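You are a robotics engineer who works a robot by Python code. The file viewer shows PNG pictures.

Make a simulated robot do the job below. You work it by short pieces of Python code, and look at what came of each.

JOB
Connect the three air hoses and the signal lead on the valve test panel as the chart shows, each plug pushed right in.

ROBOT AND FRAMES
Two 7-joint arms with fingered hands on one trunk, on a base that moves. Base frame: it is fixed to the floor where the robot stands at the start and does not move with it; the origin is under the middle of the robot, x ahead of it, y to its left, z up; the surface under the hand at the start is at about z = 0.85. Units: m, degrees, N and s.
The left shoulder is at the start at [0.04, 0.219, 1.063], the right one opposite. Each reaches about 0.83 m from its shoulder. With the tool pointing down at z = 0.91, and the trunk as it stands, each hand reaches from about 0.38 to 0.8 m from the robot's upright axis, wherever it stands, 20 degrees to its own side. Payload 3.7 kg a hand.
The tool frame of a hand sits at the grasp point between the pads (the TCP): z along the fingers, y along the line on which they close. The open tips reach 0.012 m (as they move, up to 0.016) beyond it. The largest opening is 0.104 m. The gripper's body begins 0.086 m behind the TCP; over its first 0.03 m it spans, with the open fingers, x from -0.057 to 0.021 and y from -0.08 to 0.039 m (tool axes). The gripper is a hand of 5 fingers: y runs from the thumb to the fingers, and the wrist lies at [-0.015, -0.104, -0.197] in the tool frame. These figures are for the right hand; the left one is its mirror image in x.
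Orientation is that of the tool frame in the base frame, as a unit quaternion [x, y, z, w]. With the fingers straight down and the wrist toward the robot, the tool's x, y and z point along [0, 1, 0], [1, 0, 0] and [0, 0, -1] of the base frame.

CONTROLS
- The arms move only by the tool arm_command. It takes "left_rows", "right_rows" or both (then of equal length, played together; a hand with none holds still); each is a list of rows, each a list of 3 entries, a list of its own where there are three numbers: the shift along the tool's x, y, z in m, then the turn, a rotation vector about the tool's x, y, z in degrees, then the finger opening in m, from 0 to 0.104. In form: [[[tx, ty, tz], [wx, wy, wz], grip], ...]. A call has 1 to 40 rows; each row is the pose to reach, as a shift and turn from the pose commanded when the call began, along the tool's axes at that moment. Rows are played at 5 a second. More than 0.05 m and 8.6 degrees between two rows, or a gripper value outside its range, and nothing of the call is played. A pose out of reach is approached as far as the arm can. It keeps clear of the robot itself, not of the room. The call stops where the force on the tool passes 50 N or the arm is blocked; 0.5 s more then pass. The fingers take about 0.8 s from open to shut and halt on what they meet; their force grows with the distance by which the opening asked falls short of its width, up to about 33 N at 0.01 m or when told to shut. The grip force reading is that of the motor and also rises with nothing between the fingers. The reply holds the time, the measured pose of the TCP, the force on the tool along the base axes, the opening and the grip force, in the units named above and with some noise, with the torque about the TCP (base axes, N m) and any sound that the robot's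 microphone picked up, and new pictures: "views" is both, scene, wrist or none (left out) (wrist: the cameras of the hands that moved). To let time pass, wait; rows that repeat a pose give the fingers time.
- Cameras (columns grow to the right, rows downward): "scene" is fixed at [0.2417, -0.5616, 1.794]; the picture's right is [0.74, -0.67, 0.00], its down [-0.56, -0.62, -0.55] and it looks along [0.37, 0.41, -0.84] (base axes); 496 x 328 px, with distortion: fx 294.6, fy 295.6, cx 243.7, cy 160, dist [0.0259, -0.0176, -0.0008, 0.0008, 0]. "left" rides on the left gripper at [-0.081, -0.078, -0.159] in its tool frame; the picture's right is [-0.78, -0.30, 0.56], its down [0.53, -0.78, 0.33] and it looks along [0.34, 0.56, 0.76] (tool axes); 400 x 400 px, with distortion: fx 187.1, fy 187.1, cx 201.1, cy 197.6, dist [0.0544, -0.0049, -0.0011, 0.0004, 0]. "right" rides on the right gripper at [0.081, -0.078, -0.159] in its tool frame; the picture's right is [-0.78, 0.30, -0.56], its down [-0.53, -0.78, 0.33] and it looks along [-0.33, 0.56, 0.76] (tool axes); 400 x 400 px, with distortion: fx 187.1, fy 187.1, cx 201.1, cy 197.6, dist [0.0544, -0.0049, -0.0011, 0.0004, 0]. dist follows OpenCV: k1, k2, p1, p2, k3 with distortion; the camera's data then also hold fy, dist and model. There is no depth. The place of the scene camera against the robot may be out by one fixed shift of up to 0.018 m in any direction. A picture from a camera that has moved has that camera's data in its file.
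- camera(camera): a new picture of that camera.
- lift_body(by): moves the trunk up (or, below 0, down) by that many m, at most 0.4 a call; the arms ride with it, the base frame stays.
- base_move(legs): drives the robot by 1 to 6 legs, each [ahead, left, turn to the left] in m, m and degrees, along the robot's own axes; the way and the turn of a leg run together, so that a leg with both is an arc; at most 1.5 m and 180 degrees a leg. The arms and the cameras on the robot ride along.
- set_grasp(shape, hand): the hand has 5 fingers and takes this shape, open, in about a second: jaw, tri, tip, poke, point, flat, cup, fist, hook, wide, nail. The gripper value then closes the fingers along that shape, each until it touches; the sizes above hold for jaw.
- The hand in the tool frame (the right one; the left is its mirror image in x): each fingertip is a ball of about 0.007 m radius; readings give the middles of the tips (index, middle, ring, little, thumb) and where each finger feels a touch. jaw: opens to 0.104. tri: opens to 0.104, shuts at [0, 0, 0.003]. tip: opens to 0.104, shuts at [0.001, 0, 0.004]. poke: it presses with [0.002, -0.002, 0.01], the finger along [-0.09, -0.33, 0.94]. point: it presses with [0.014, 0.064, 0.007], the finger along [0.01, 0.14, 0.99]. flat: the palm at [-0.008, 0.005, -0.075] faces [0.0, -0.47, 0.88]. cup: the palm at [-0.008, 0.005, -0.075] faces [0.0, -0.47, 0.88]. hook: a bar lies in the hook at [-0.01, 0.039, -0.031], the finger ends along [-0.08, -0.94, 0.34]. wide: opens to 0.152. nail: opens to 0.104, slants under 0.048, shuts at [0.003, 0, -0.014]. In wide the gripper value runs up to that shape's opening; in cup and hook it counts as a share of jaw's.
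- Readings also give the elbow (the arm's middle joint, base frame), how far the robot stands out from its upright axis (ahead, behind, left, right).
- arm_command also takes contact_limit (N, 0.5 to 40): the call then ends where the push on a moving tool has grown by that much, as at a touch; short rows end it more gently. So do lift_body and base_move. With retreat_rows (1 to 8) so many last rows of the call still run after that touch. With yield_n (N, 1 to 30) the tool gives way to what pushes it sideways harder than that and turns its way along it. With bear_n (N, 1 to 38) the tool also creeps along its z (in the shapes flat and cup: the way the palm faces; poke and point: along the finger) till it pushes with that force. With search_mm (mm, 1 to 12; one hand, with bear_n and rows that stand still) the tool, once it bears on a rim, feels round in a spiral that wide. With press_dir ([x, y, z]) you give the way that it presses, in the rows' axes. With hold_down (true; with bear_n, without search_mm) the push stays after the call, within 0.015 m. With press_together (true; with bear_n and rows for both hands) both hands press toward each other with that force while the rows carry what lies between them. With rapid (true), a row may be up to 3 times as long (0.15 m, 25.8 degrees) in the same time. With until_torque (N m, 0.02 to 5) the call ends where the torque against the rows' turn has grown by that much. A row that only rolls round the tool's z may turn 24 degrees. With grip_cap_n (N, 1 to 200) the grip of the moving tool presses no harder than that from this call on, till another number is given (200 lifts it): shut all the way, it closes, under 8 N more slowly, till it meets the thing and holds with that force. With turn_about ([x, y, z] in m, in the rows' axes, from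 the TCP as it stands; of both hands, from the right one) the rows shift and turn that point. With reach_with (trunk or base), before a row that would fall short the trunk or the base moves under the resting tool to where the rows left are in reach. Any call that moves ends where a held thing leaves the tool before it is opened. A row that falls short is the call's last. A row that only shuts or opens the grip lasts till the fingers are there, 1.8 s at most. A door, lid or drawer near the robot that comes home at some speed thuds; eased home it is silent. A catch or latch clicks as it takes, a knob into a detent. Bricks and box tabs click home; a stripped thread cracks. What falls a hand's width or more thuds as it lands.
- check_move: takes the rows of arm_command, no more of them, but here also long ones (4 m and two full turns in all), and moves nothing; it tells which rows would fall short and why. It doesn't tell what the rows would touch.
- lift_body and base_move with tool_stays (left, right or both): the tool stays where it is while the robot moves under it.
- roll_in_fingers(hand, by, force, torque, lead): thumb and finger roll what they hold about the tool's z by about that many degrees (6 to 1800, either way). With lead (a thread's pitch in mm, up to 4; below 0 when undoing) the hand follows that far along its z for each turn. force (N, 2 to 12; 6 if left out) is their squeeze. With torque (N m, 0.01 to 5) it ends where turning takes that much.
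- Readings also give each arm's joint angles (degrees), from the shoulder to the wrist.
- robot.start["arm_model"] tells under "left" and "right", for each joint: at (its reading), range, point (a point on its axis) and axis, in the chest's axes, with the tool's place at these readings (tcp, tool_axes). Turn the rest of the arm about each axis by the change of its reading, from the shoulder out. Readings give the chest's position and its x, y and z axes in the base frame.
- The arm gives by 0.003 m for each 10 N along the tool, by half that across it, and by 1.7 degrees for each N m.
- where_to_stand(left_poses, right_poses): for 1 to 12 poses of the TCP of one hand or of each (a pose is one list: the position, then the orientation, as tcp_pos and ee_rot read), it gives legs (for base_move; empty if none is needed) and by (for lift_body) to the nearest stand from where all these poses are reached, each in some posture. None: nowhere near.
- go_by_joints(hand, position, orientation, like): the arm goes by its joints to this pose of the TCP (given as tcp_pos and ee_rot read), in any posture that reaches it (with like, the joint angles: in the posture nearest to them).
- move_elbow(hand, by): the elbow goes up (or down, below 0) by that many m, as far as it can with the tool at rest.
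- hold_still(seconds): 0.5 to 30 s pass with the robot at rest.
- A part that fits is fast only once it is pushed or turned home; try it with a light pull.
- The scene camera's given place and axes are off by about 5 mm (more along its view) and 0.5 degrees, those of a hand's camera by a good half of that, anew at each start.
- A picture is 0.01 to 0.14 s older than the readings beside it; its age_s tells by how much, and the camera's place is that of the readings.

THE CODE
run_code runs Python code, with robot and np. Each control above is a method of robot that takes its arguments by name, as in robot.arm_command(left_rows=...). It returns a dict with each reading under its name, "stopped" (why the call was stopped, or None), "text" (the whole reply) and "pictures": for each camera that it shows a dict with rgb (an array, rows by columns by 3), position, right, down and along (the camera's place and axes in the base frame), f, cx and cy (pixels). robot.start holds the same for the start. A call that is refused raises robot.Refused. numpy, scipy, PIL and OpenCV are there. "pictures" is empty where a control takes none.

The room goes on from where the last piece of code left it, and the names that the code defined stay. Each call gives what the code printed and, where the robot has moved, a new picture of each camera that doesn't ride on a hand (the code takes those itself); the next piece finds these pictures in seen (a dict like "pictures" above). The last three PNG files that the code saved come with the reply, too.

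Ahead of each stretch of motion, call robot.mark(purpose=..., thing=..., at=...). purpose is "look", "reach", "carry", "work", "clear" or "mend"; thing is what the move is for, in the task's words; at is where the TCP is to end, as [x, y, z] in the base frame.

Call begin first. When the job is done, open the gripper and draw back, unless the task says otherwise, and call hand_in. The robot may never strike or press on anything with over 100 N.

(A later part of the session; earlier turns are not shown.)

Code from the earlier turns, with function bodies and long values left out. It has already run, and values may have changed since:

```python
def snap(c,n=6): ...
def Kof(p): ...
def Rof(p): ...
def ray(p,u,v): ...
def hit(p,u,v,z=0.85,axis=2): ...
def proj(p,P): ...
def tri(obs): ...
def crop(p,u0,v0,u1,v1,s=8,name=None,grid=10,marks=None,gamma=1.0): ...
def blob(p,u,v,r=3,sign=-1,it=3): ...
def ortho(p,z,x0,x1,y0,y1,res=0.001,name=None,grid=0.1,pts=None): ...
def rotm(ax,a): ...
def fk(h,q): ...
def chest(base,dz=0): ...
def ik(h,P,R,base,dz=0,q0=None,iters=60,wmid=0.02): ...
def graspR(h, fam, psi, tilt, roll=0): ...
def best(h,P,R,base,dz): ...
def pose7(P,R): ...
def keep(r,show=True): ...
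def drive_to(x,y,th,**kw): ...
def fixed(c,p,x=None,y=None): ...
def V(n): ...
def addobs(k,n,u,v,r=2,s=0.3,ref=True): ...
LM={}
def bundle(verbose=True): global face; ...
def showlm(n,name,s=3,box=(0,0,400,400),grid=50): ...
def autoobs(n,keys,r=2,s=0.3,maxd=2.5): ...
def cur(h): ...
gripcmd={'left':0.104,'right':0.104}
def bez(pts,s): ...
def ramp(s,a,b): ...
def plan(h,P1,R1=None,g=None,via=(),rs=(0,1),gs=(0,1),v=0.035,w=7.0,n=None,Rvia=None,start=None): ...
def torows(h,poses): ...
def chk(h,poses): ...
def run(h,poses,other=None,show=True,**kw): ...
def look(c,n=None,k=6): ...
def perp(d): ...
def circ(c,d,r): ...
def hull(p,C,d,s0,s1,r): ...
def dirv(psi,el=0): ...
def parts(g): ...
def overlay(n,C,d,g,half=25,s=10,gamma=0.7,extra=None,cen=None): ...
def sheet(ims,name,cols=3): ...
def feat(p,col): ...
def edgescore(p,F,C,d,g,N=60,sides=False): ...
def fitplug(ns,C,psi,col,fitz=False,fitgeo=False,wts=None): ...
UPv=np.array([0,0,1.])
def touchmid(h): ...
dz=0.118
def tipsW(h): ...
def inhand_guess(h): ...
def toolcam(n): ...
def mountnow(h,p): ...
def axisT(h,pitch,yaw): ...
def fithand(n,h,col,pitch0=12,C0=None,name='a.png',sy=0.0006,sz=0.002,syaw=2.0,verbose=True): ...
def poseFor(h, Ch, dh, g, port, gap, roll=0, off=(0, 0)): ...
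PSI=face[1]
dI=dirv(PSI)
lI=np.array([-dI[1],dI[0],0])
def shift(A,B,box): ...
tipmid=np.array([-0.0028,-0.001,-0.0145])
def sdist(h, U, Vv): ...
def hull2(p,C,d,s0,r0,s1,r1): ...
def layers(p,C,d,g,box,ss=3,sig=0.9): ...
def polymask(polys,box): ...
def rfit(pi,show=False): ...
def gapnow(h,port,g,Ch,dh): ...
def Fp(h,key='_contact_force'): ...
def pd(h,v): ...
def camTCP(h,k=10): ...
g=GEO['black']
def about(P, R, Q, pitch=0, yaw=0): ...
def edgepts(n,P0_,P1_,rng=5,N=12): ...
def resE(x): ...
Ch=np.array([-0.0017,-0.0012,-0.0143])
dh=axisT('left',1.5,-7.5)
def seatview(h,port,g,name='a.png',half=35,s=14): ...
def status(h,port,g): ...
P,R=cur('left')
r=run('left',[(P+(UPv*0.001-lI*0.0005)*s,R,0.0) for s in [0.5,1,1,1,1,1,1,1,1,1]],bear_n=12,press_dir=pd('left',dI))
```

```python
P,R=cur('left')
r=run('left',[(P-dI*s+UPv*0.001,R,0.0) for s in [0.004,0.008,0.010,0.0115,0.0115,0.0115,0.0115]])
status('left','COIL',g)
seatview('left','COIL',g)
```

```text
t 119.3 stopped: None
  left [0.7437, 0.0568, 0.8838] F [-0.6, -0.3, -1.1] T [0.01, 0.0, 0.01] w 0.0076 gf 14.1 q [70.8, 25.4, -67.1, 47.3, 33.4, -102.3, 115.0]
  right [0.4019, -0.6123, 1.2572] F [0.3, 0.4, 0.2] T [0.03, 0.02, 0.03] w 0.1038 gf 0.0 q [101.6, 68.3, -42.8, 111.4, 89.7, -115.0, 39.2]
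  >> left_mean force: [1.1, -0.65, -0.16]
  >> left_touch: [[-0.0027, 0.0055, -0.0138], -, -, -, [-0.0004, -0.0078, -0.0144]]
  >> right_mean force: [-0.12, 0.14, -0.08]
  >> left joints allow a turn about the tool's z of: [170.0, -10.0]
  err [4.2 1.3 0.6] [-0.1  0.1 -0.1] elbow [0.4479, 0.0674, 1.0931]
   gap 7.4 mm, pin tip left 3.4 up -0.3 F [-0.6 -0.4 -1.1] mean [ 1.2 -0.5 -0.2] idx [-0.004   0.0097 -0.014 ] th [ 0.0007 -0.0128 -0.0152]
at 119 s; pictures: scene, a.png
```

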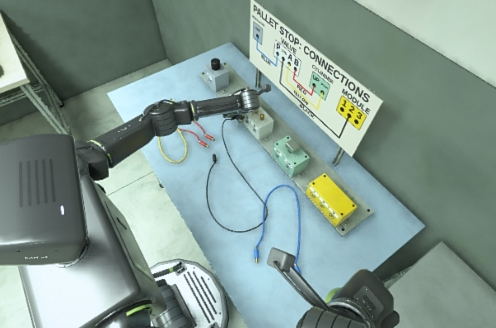

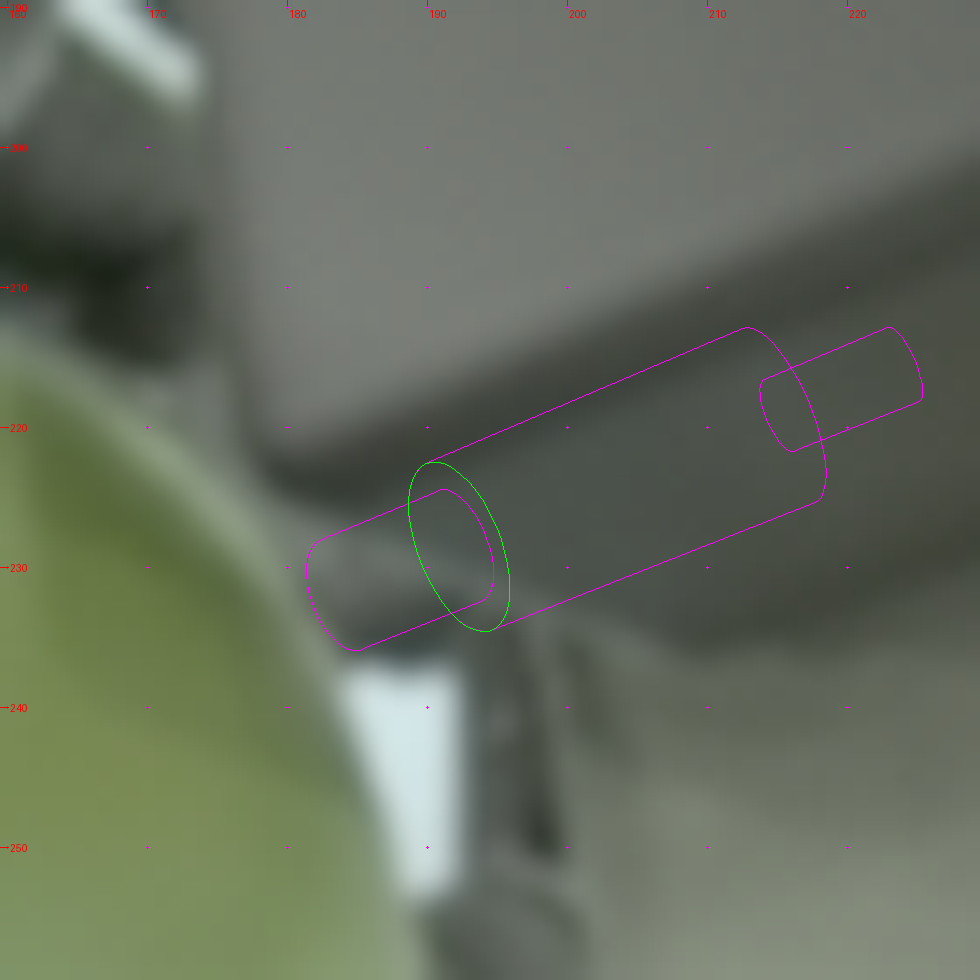

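```python
P,R=cur('left')
r=run('left',[(P+(UPv*0.002-lI*0.002)*s,R,0.0) for s in [0.3,0.6,1,1,1,1,1,1,1,1,1,1]],bear_n=10,press_dir=pd('left',dI))
status('left','COIL',g)
seatview('left','COIL',g)
```

```text
t 122.1 stopped: None
  left [0.7491, 0.0537, 0.8838] F [-8.3, 2.3, -0.7] T [-0.06, -0.1, 0.08] w 0.0073 gf 14.0 q [71.9, 23.0, -67.3, 42.6, 32.9, -100.9, 113.8]
  right [0.4018, -0.6135, 1.2574] F [-0.3, 0.6, -0.9] T [-0.01, -0.01, -0.04] w 0.1038 gf 0.2 q [101.5, 68.2, -42.9, 111.2, 89.6, -114.9, 39.1]
  >> left_mean force: [-7.1, 1.87, -0.97]
  >> left_touch: [[-0.0027, 0.0063, -0.0142], -, -, -, [0.0017, -0.0072, -0.0161]]
  >> right_mean force: [-0.04, -0.04, 0.0]
  >> left joints allow a turn about the tool's z of: [160.0, -10.0]
  err [ 5.7 -1.1 -2. ] [-0.   0.   0.2] elbow [0.4561, 0.0555, 1.1008]
   gap 1.6 mm, pin tip left 1.1 up -0.3 F [-8.5  1.2 -0.7] mean [-7.3  0.9 -1. ] idx [-0.0039  0.0098 -0.0133] th [ 0.0027 -0.012  -0.0155]
at 122 s; pictures: scene, a.png
```

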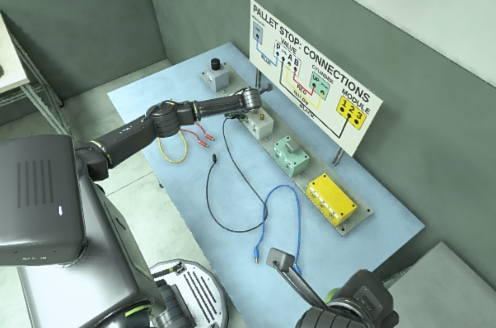

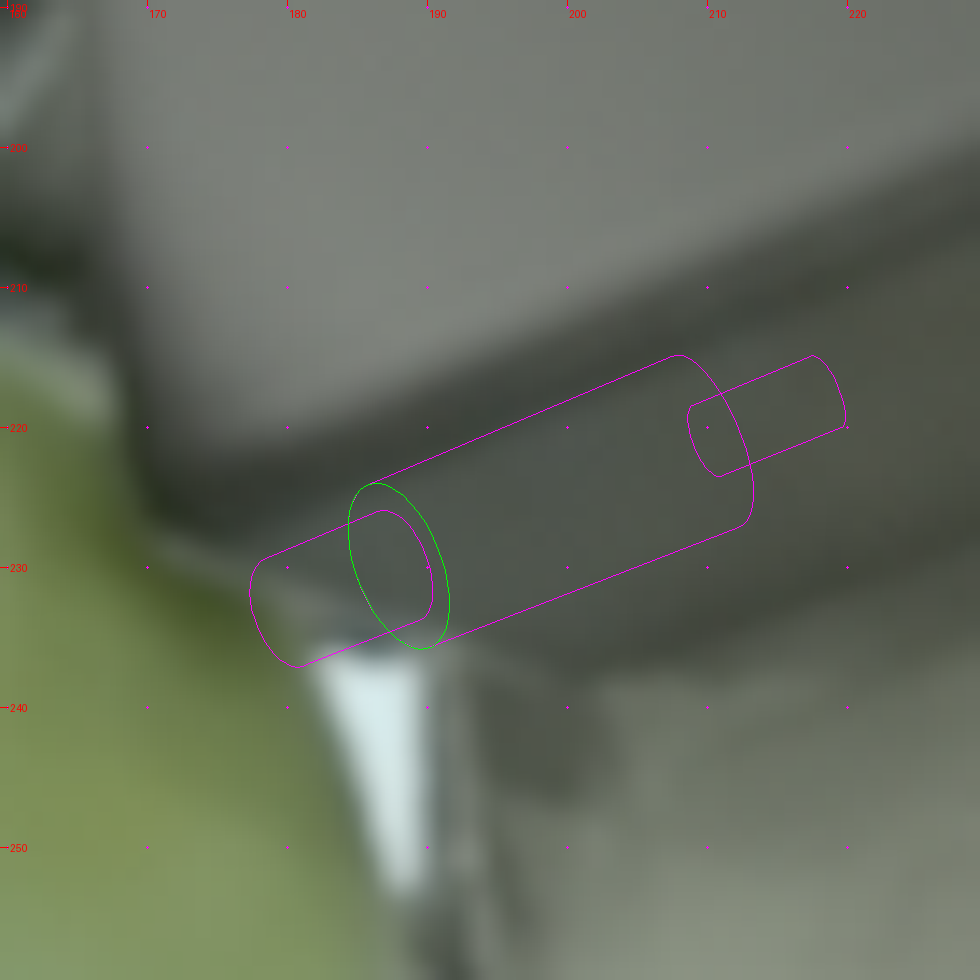

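```python
P,R=cur('left'); Q=LM['COIL']+dI*0.002
seq=[(0,1),(0,2),(0,3),(0,4)]+[(0,4)]*8
r=run('left',[(*about(P,R,Q,a,b),0.0) for a,b in seq],bear_n=19,press_dir=pd('left',dI),grip_cap_n=18)
status('left','COIL',g)
seatview('left','COIL',g)
```

```text
t 124.7 stopped: None
  left [0.7516, 0.0523, 0.8839] F [-18.8, 2.5, -0.1] T [-0.05, -0.62, -0.12] w 0.0058 gf 18.5 q [72.9, 20.0, -66.7, 36.0, 32.4, -100.0, 115.2]
  right [0.4, -0.6133, 1.2578] F [-0.2, 0.2, 0.6] T [0.0, 0.0, 0.01] w 0.1038 gf 0.1 q [101.5, 68.2, -42.9, 111.2, 89.5, -114.9, 39.0]
  >> left_mean force: [-18.88, 3.47, -1.7]
  >> left_touch: [[-0.0054, 0.0055, -0.0137], -, -, -, [0.0019, -0.0064, -0.016]]
  >> right_mean force: [0.02, -0.07, 0.05]
  >> left joints allow a turn about the tool's z of: [160.0, 0.0]
  err [ 2.7 -0.2  0.1] [-0.1 -0.6 -0.2] elbow [0.4559, 0.0391, 1.1015]
   gap -0.9 mm, pin tip left 1.6 up 0.0 F [-19.   -0.1  -0.1] mean [-19.2   0.9  -1.7] idx [-0.0061  0.0101 -0.0124] th [ 0.0034 -0.011  -0.017 ]
at 125 s; pictures: scene, a.png
```

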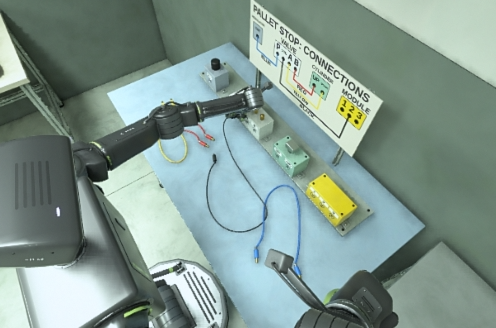

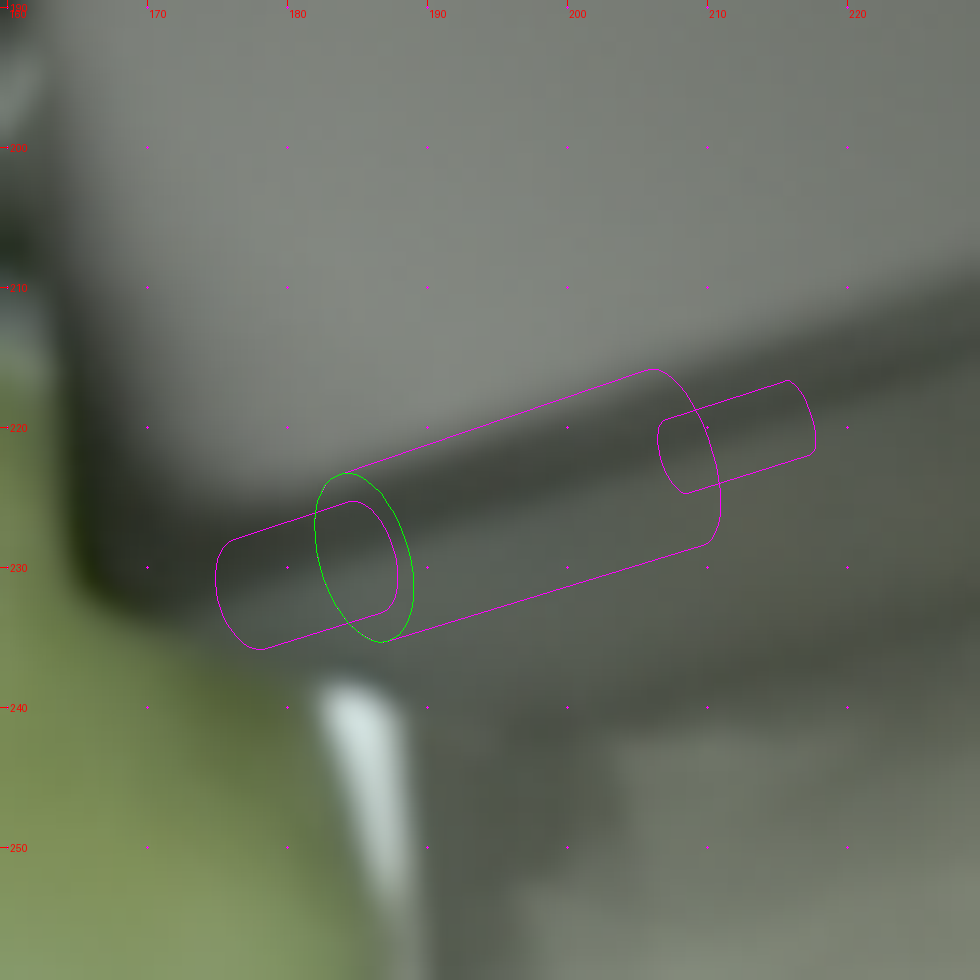

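```python
P,R=cur('left')
r=run('left',[(P,R,0.0)]*8,bear_n=2,press_dir=pd('left',dI),grip_cap_n=10)
status('left','COIL',g)
robot.mark(purpose="clear",thing="signal lead plug at COIL",at=[0.68,0.06,0.92])
P,R=cur('left')
r=run('left',[(P,R,0.016),(P-dI*0.002,R,0.026)]); print(r['left_fingertips'])
P,R=cur('left')
Rl=graspR('left','I',PSI,12)
r=run('left',plan('left',P-dI*0.06+UPv*0.03,Rl,0.026,via=[P-dI*0.012+UPv*0.025],v=0.015,w=4))
n=look('left'); showlm(n,'b.png',s=2)
overlay(n,LM['COIL']-dI*0.0125,dI,g,half=35,s=14,gamma=0.7).save('a.png')
```

```text
t 126.6 stopped: None
  left [0.7512, 0.0515, 0.8837] F [-0.5, 1.9, -2.2] T [-0.05, -0.13, -0.05] w 0.0067 gf 9.8 q [72.4, 21.4, -66.3, 39.5, 32.6, -101.8, 115.8]
  right [0.402, -0.6132, 1.2588] F [0.1, 0.1, 0.8] T [0.0, -0.04, -0.02] w 0.1038 gf 0.0 q [101.6, 68.3, -42.8, 111.4, 89.7, -115.0, 39.2]
  >> left_mean force: [-4.81, 2.16, -1.16]
  >> left_touch: [[-0.0046, 0.0068, -0.0133], -, -, -, [-0.0007, -0.0063, -0.0169]]
  >> right_mean force: [0.11, 0.07, -0.19]
  >> left joints allow a turn about the tool's z of: [170.0, -10.0]
  err [-0.4 -0.8 -0.2] [-0.2  0.3 -0.4] elbow [0.4528, 0.0491, 1.1019]
   gap -0.7 mm, pin tip left 0.6 up -0.3 F [-0.8  1.8 -2.2] mean [-5.1  1.5 -1.2] idx [-0.0043  0.0108 -0.0127] th [ 0.0008 -0.0121 -0.0158]
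t 127.9 stopped: None
  left [0.7468, 0.0509, 0.8863] F [-1.5, -0.1, -0.6] T [0.02, 0.0, -0.02] w 0.0291 gf 0.2 q [72.2, 21.9, -66.2, 40.8, 32.8, -102.6, 116.1]
  right [0.4016, -0.6136, 1.2587] F [0.3, -0.4, -0.2] T [-0.03, 0.0, 0.01] w 0.1038 gf 0.1 q [101.6, 68.3, -42.8, 111.4, 89.7, -115.0, 39.2]
  >> left_touch: [-, -, -, -, [-0.0076, -0.0473, -0.0198]]
  >> left joints allow a turn about the tool's z of: [170.0, -10.0]
  err [-2.4 -0.9  2.6] [0.1 0.2 0.1] elbow [0.4559, 0.0497, 1.1025]
[[-0.0026, 0.0203, -0.0144], [0.0099, -0.0028, -0.0497], [0.0258, -0.0069, -0.0596], [0.0371, -0.0081, -0.0639], [-0.0017, -0.0236, -0.0154]]
t 129.7 stopped: None
  left [0.6881, 0.0599, 0.9123] F [-0.6, 0.3, 0.4] T [0.01, 0.0, -0.01] w 0.0263 gf 0.1 q [62.7, 42.9, -63.2, 86.5, 32.2, -108.6, 124.0]
  right [0.402, -0.6134, 1.2587] F [0.2, 0.4, -0.7] T [0.01, 0.01, 0.0] w 0.1038 gf 0.1 q [101.5, 68.3, -42.8, 111.3, 89.7, -114.9, 39.1]
  >> left joints allow a turn about the tool's z of: [110.0, -70.0]
  err [ 0.8  0.9 -4. ] [ 0.2 -0.1 -0.1] elbow [0.4012, 0.1587, 1.0813]
at 130 s; pictures: scene, b.png, a.png
```

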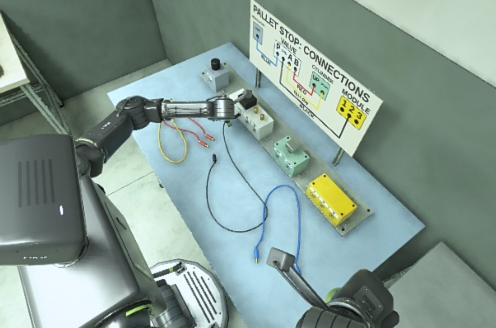

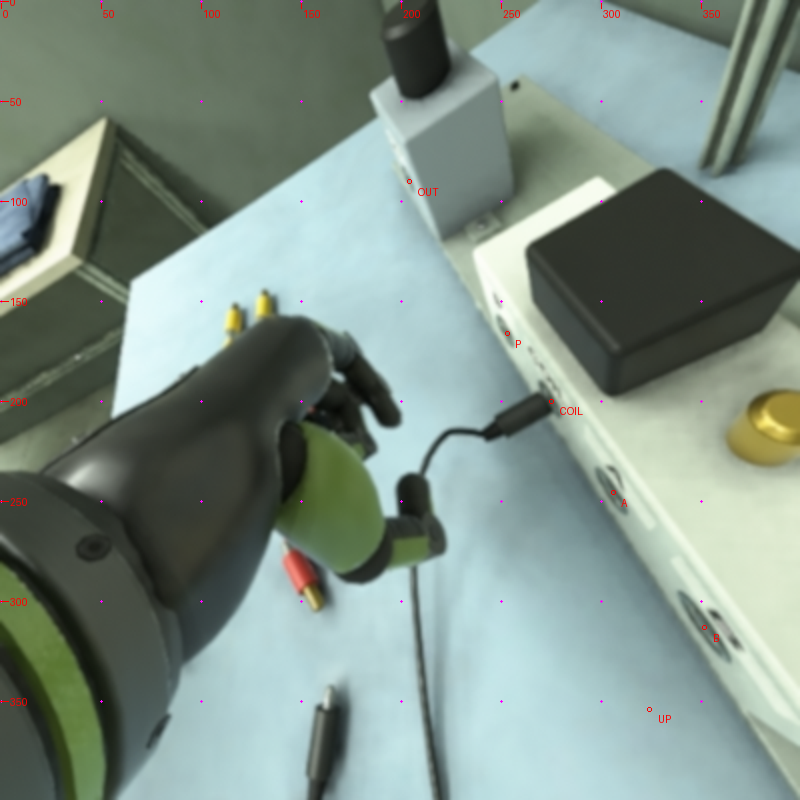

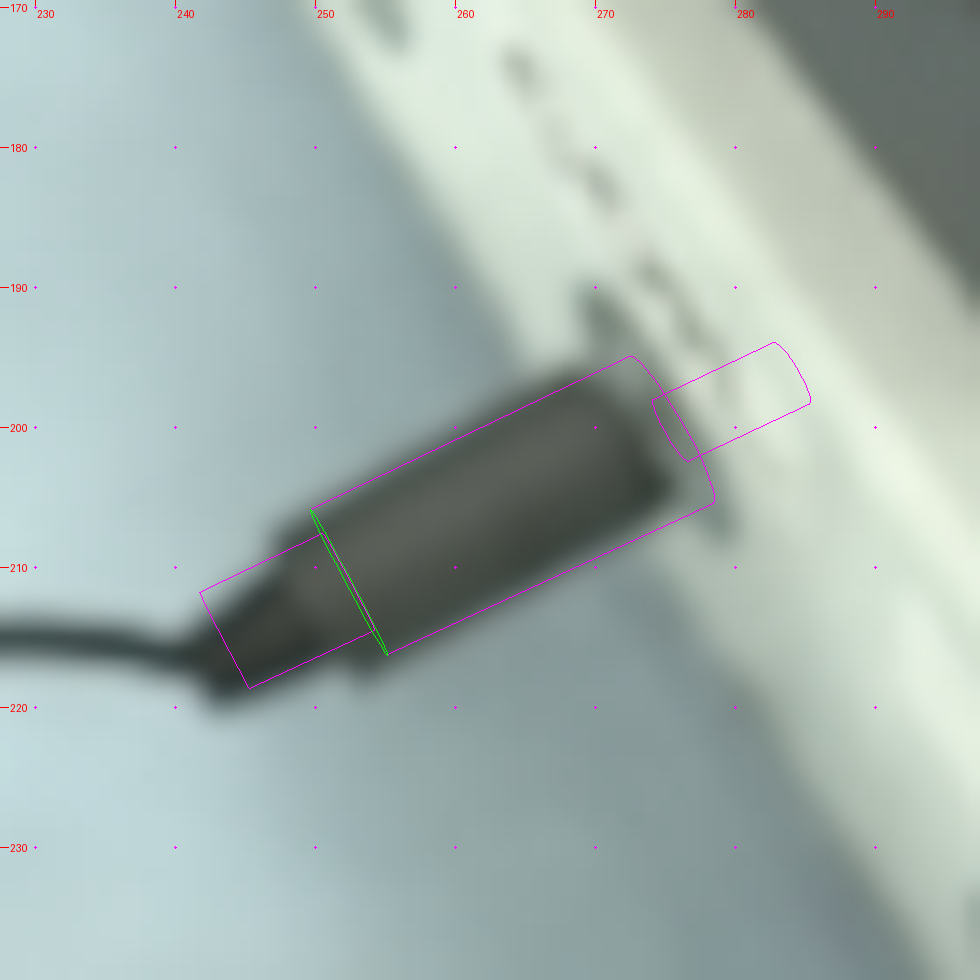

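```python
nC=n; p=V(nC)
def zoom(p,X,half=16,s=15,marks=None,gamma=1.0):
    u,v=np.round(proj(p,X)[0]).astype(int); return crop(p,u-half,v-half,u+half,v+half,s,None,grid=5,marks=None if marks is None else proj(p,marks),gamma=gamma)
ring=lambda k,r=0.009,o=0: circ(LM[k]-dI*o,dI,r)[::4]
sheet([zoom(p,LM['COIL'],marks=ring('COIL',0.0085)),zoom(p,LM['A'],marks=ring('A')),zoom(p,LM['B'],marks=ring('B')),zoom(p,LM['COIL']),zoom(p,LM['A']),zoom(p,LM['B'])],'a.png')
c,ps_,g_,sc=fitplug([nC],LM['COIL']-dI*0.015,PSI,'black'); print(c,ps_,'gap',((LM['COIL']-c)@dI-0.0125)*1e3,(c-LM['COIL'])@lI*1e3)
```

```text
[0.7489 0.0523 0.8991] -3.012093083104374 gap 2.7478739625655164 0.2863149304582168
at 130 s; pictures: a.png
```

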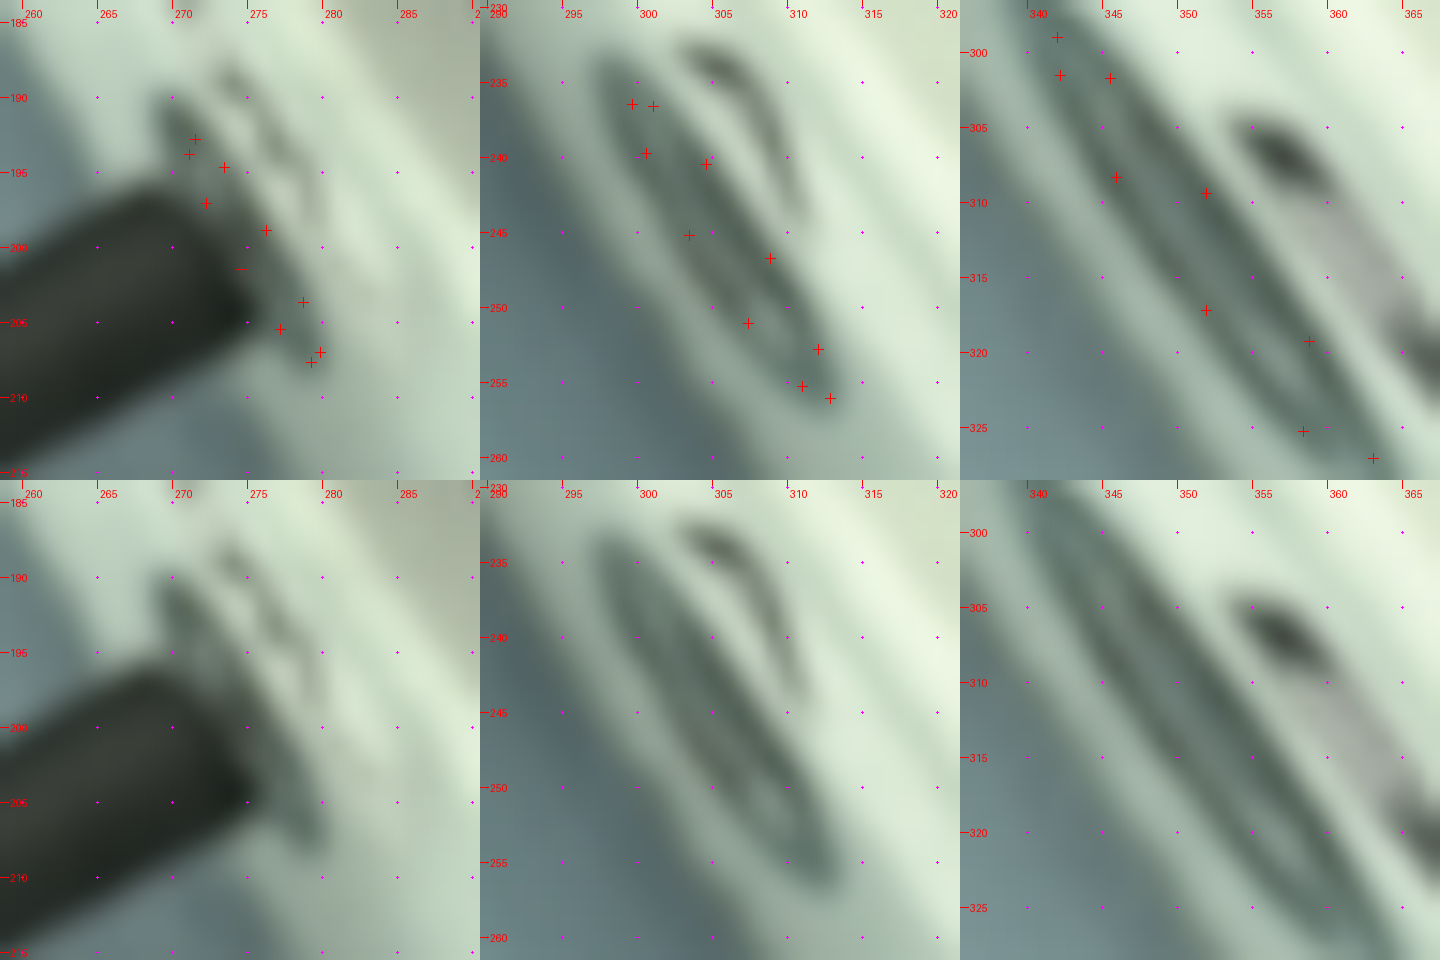

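```python
robot.mark(purpose="reach",thing="signal lead plug at COIL (rear shoulder)",at=[0.737,0.055,0.885])
Rr=graspR('left','I',PSI,22)
G=LM['COIL']-dI*0.029-lI*0.001-UPv*0.001
Pg=G-Rr@tipmid
r=run('left',plan('left',Pg,Rr,0.024,via=[Pg+UPv*0.03-dI*0.004],v=0.012,w=4),contact_limit=4)
print(tipsW('left'),G)
n=look('left'); overlay(n,LM['COIL']-dI*0.0125,dI,g,half=35,s=14,gamma=0.7,extra=tipsW('left')).save('a.png')
```

```text
t 132.7 stopped: None
  left [0.7379, 0.0527, 0.886] F [-0.3, -0.5, 0.3] T [-0.02, 0.01, 0.03] w 0.0245 gf 0.0 q [60.9, 39.7, -64.8, 78.7, 25.5, -95.7, 129.3]
  right [0.402, -0.6134, 1.2587] F [-0.2, -0.7, -0.1] T [-0.01, -0.01, -0.01] w 0.1038 gf 0.2 q [101.6, 68.3, -42.8, 111.3, 89.7, -115.0, 39.1]
  >> left joints allow a turn about the tool's z of: [110.0, -90.0]
  err [-0.1 -0.8  2.4] [-0.2  0.1 -0. ] elbow [0.4065, 0.1475, 1.0662]
[array([0.7373, 0.0715, 0.8992]), array([0.7326, 0.033 , 0.9014])] [0.7351 0.0529 0.8981]
at 133 s; pictures: scene, a.png
```

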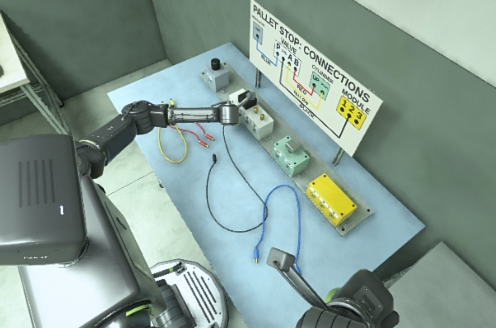

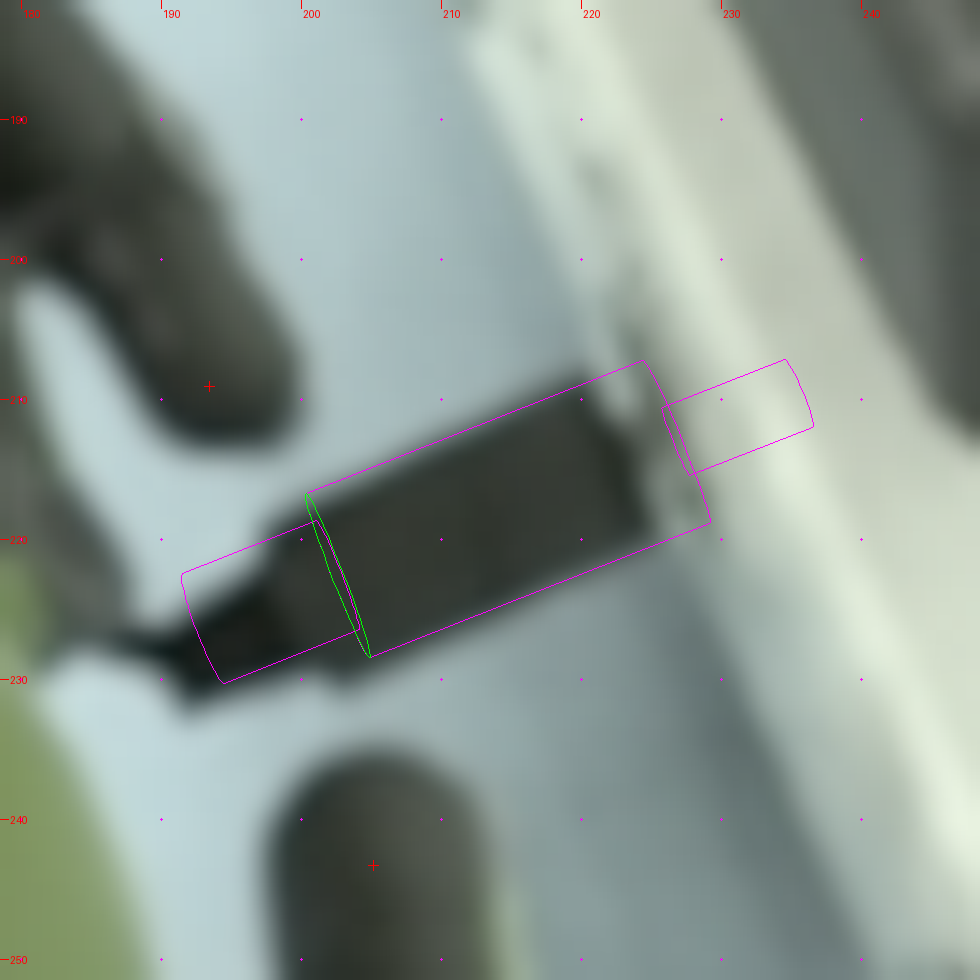

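```python
robot.mark(purpose="work",thing="signal lead plug into COIL",at=[0.742,0.052,0.885])
P,R=cur('left')
r=run('left',[(P-UPv*0.002,R,0.024),(P-UPv*0.002,R,0.0),(P-UPv*0.002,R,0.0)],grip_cap_n=14); print(r['left_fingertips'])
def gapview(h,port,g,half=30,s=12):
    n=look(h); return overlay(n,LM[port]-dI*g['L']/2,dI,g,half=half,s=s,gamma=0.7)
a=gapview('left','COIL',g)
P,R=cur('left')
r=run('left',[(P,R,0.0)]*10,bear_n=13,press_dir=pd('left',dI)); print(r['left_fingertips'],Fp('left'))
b=gapview('left','COIL',g); sheet([a,b],'a.png')
```

```text
t 134.6 stopped: None
  left [0.7382, 0.0543, 0.8848] F [-2.7, 1.8, -0.1] T [-0.04, -0.02, 0.01] w 0.008 gf 13.6 q [60.7, 39.6, -64.8, 78.4, 25.4, -95.5, 129.4]
  right [0.4015, -0.613, 1.259] F [0.8, -0.5, -0.3] T [-0.03, 0.01, 0.05] w 0.1038 gf 0.1 q [101.6, 68.2, -42.8, 111.2, 89.6, -115.0, 39.1]
  >> left_mean force: [-1.66, 1.13, -0.25]
  >> left_touch: [[-0.0067, 0.0058, -0.0138], -, -, -, [-0.0044, -0.0083, -0.015]]
  >> right_mean force: [0.04, 0.16, -0.14]
  >> left joints allow a turn about the tool's z of: [110.0, -90.0]
  err [0.3 1.6 0.8] [-0.   0.   0.1] elbow [0.4052, 0.1451, 1.0676]
[[-0.0048, 0.0101, -0.0128], [0.0091, -0.0038, -0.0541], [0.0249, -0.007, -0.0611], [0.0362, -0.0064, -0.0673], [-0.0026, -0.0127, -0.0162]]
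t 136.9 stopped: None
  left [0.7414, 0.0536, 0.885] F [-10.9, 3.0, 1.1] T [-0.06, -0.18, 0.02] w 0.0081 gf 13.7 q [61.0, 38.7, -64.8, 76.6, 25.1, -94.9, 128.9]
  right [0.4011, -0.613, 1.2587] F [0.2, -0.7, -1.1] T [0.02, 0.01, 0.01] w 0.1038 gf 0.0 q [101.5, 68.1, -42.9, 111.1, 89.5, -114.9, 39.0]
  >> left_mean force: [-9.3, 2.63, 0.29]
  >> left_touch: [[-0.0041, 0.0062, -0.0136], -, -, -, [-0.0008, -0.0082, -0.0157]]
  >> right_mean force: [0.05, 0.01, -0.06]
  >> left joints allow a turn about the tool's z of: [110.0, -80.0]
  err [ 3.2 -0.7  0.2] [ 0.1 -0.1  0.1] elbow [0.4068, 0.142, 1.0653]
[[-0.0028, 0.0097, -0.014], [0.0092, -0.0016, -0.0599], [0.0248, -0.0043, -0.0662], [0.0362, -0.0049, -0.0701], [-0.0021, -0.0125, -0.0155]] [-11.2   1.5   1.1]
at 137 s; pictures: scene, a.png
```

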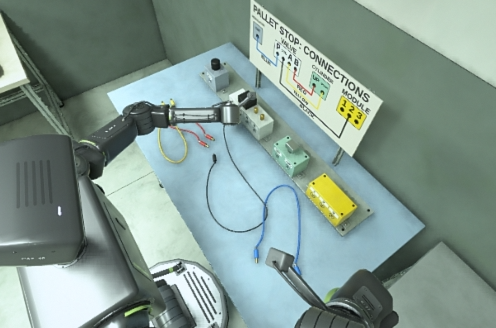

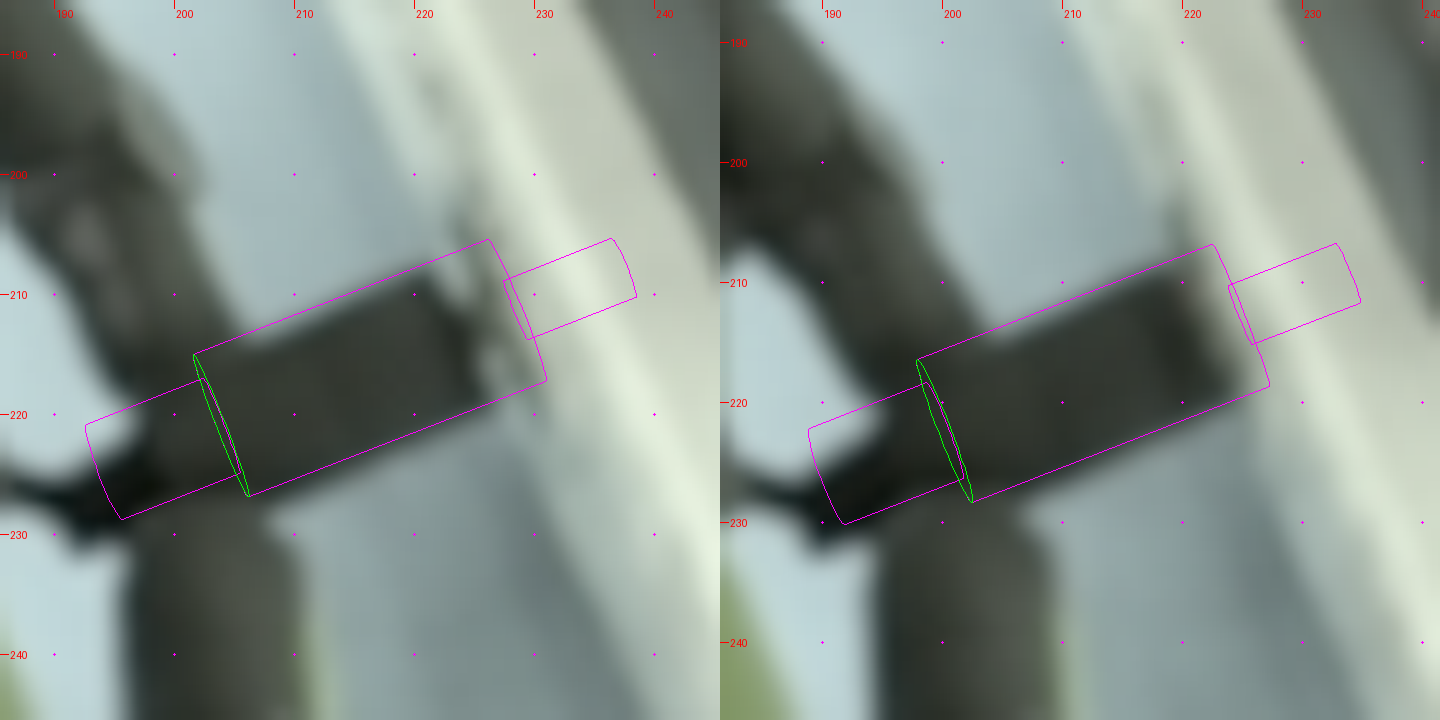

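```python
P,R=cur('left')
r=run('left',[(P+lI*0.001,R,0.0)]*9,bear_n=23,press_dir=pd('left',dI),grip_cap_n=18); print(r['left_fingertips'],Fp('left'))
a=gapview('left','COIL',g)
P,R=cur('left')
r=run('left',[(P,R,0.0)]*8,bear_n=1,press_dir=pd('left',dI)); print(r['left_fingertips'],Fp('left'))
b=gapview('left','COIL',g); sheet([a,b],'a.png')
```

```text
t 138.8 stopped: None
  left [0.747, 0.0543, 0.8852] F [-20.4, 3.8, 0.8] T [-0.07, -0.31, 0.05] w 0.0081 gf 17.8 q [61.7, 37.4, -64.7, 73.5, 24.9, -93.8, 127.8]
  right [0.3987, -0.6124, 1.2585] F [-0.7, -0.2, 0.2] T [-0.01, -0.01, 0.01] w 0.1038 gf 0.0 q [101.5, 68.1, -42.9, 111.1, 89.5, -114.9, 39.0]
  >> left_mean force: [-16.08, 3.29, 1.45]
  >> left_touch: [[-0.0032, 0.0061, -0.0133], -, -, -, [0.0006, -0.0064, -0.0155]]
  >> right_mean force: [0.13, -0.06, -0.03]
  >> left joints allow a turn about the tool's z of: [110.0, -60.0]
  >> heard: snap
  err [ 5.5 -0.3  0.2] [-0.   0.   0.1] elbow [0.4117, 0.1323, 1.0713]
[[-0.0028, 0.0097, -0.014], [0.0092, -0.0016, -0.0599], [0.0248, -0.0043, -0.0662], [0.0362, -0.0049, -0.0701], [0.0011, -0.012, -0.0162]] [-20.7   1.    0.8]
t 140.6 stopped: None
  left [0.7457, 0.0555, 0.8831] F [-0.8, 3.4, 1.4] T [-0.05, -0.03, 0.01] w 0.0074 gf 17.7 q [61.1, 38.4, -64.3, 75.9, 24.8, -94.5, 128.4]
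  right [0.4014, -0.6117, 1.2586] F [-0.7, 0.2, -0.5] T [-0.03, -0.03, 0.0] w 0.1038 gf 0.0 q [101.6, 68.2, -42.8, 111.2, 89.6, -115.0, 39.1]
  >> left_mean force: [-7.13, 3.92, 1.65]
  >> left_touch: [[-0.004, 0.0062, -0.0142], -, -, -, [-0.0008, -0.0065, -0.0161]]
  >> right_mean force: [0.0, -0.18, -0.09]
  >> left joints allow a turn about the tool's z of: [110.0, -80.0]
  err [-1.3  1.2 -2.1] [-0.1 -0.1 -0.1] elbow [0.4084, 0.1371, 1.0687]
[[-0.0028, 0.0097, -0.014], [0.0092, -0.0016, -0.0599], [0.0248, -0.0043, -0.0662], [0.0362, -0.0049, -0.0701], [-0.001, -0.0119, -0.0162]] [-1.3  3.3  1.4]
at 141 s; pictures: scene, a.png
```

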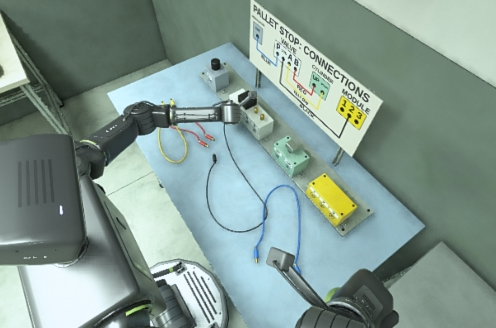

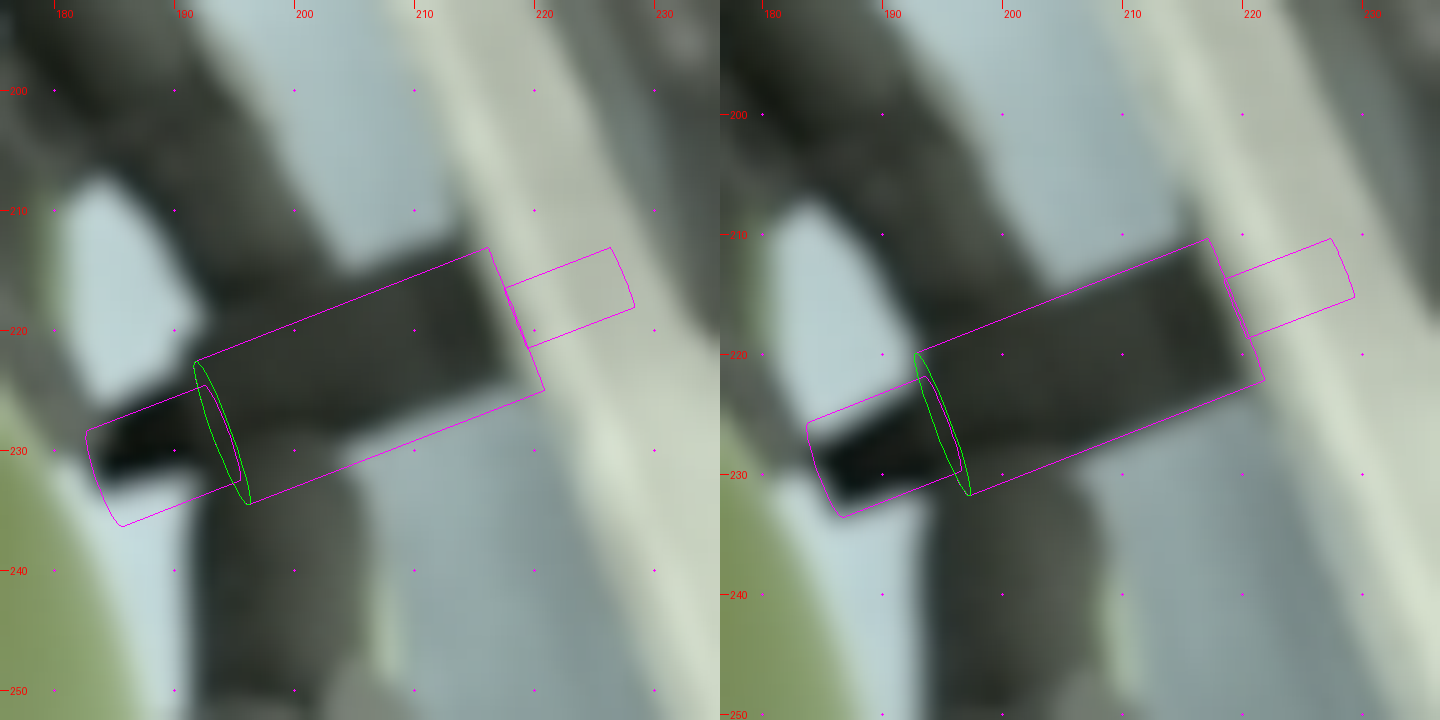

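```python
P,R=cur('left')
r=run('left',[(P-dI*s+lI*0.0015,R,0.0) for s in [0.002,0.0045,0.0045,0.0045]]); print(Fp('left'),Fp('left','_mean force'))
gapview('left','COIL',g).save('a.png')
```

```text
t 141.5 stopped: None
  left [0.745, 0.0533, 0.8841] F [5.5, 0.0, 1.5] T [0.0, 0.05, 0.04] w 0.0067 gf 18.1 q [60.8, 39.0, -64.2, 77.0, 24.9, -94.7, 128.5]
  right [0.4018, -0.6122, 1.2584] F [0.5, 0.2, 0.4] T [0.0, 0.01, 0.02] w 0.1038 gf 0.0 q [101.6, 68.3, -42.7, 111.3, 89.8, -115.0, 39.2]
  >> left_mean force: [5.28, 0.68, 0.54]
  >> left_touch: [[-0.0042, 0.0059, -0.0137], -, -, -, [-0.0011, -0.008, -0.0148]]
  >> right_mean force: [-0.14, 0.31, 0.07]
  >> left joints allow a turn about the tool's z of: [110.0, -80.0]
  err [ 3.6 -4.3  1. ] [-0.   0.  -0.4] elbow [0.4042, 0.1411, 1.0663]
[5.4 0.7 1.5] [5.1 1.4 0.5]
at 142 s; pictures: scene, a.png
```

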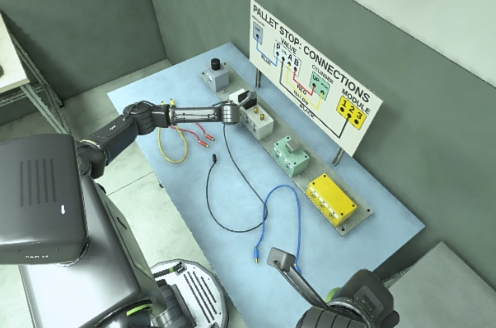

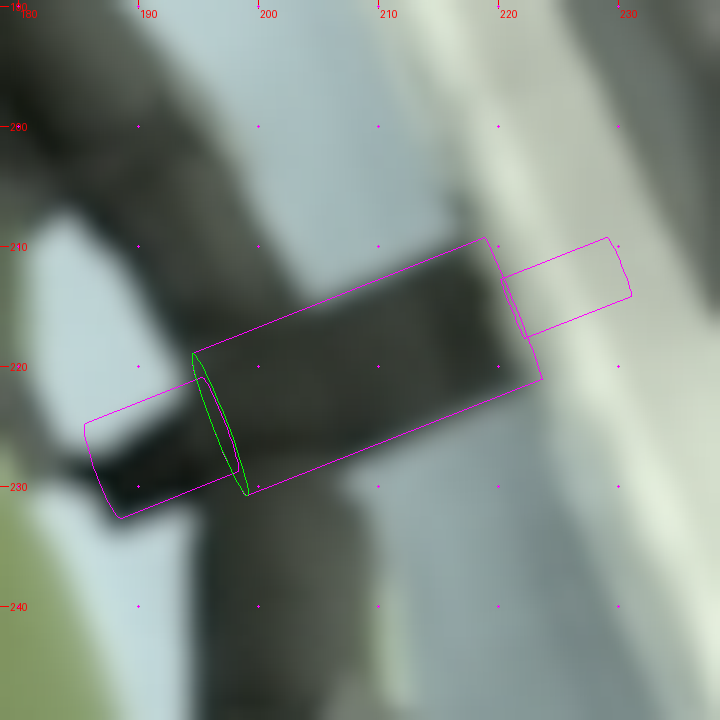

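```python
robot.mark(purpose="clear",thing="signal lead plug at COIL",at=[0.60,0.16,1.0])
P,R=cur('left')
Rw=graspR('left','I',-80,12); Pw=np.array([0.60,0.17,1.0])
gripcmd['left']=0.026
path=[(P+dI*0.003,R,0.026)]+plan('left',Pw,Rw,0.03,via=[P+UPv*0.06-dI*0.012,P+UPv*0.1-dI*0.08],v=0.03,w=7,rs=(0.25,1),start=(P+dI*0.003,R))
r=run('left',path)
n=look('left'); nRed=n; showlm(n,'a.png')
S8=look('scene'); ortho(V(S8),0.855,0.38,0.82,-0.60,0.20,0.00055,'c.png',grid=0.05)
for by,bx in [(-0.223,0.083),(-0.12,0.097),(-0.03,0.11)]:
    base=(bx,by,-8.2)
    q,err,m,pts=best('right',np.array([0.57,-0.02,0.842]),graspR('right','I',65,12),base,dz); print(by,'pick',round(err,3),round(m),np.round(q),pts[3])
    q,err,m,pts=best('right',LM['M2']-dI*0.02-UPv*0.014,graspR('right','I',PSI,12),base,dz); print(by,'M2',round(err,3),round(m),np.round(q),pts[3])
```

```text
t 145.8 stopped: None
  left [0.5972, 0.1695, 0.999] F [-0.1, -0.3, -0.2] T [0.03, -0.04, -0.03] w 0.0291 gf 0.1 q [56.6, 92.3, -56.9, 107.3, 76.8, -52.9, 42.4]
  right [0.402, -0.6107, 1.2579] F [0.0, 0.8, 0.9] T [0.0, -0.02, 0.02] w 0.1038 gf 0.1 q [101.5, 68.2, -42.9, 111.2, 89.5, -114.9, 39.0]
  >> left joints allow a turn about the tool's z of: [130.0, -160.0]
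  err [-2.8 -0.5 -1. ] [ 0.1 -0.1  0.1] elbow [0.2042, 0.3042, 1.1941]
-0.223 pick 0.122 0 [ 61. -23. -86.  51.  20. -84. 105.] [ 0.3566 -0.3385  1.0438]
-0.223 M2 0.0 21 [  88.    1. -112.   49. -110.   94.  -36.] [ 0.4059 -0.4748  1.161 ]
-0.12 pick 0.0 14 [ 58.  -9. -84.  80.  18. -92. 105.] [ 0.3749 -0.3093  1.0181]
-0.12 M2 0.0 25 [  89.   17. -112.   62. -113.   90.  -37.] [ 0.3994 -0.4582  1.1716]
-0.03 pick 0.0 25 [  87.    2. -115.   98. -137.   77.  -48.] [ 0.4314 -0.2917  1.1556]
-0.03 M2 0.0 29 [  89.   29. -110.   65. -118.   86.  -43.] [ 0.3822 -0.4258  1.1697]
at 146 s; pictures: scene, a.png, c.png
```

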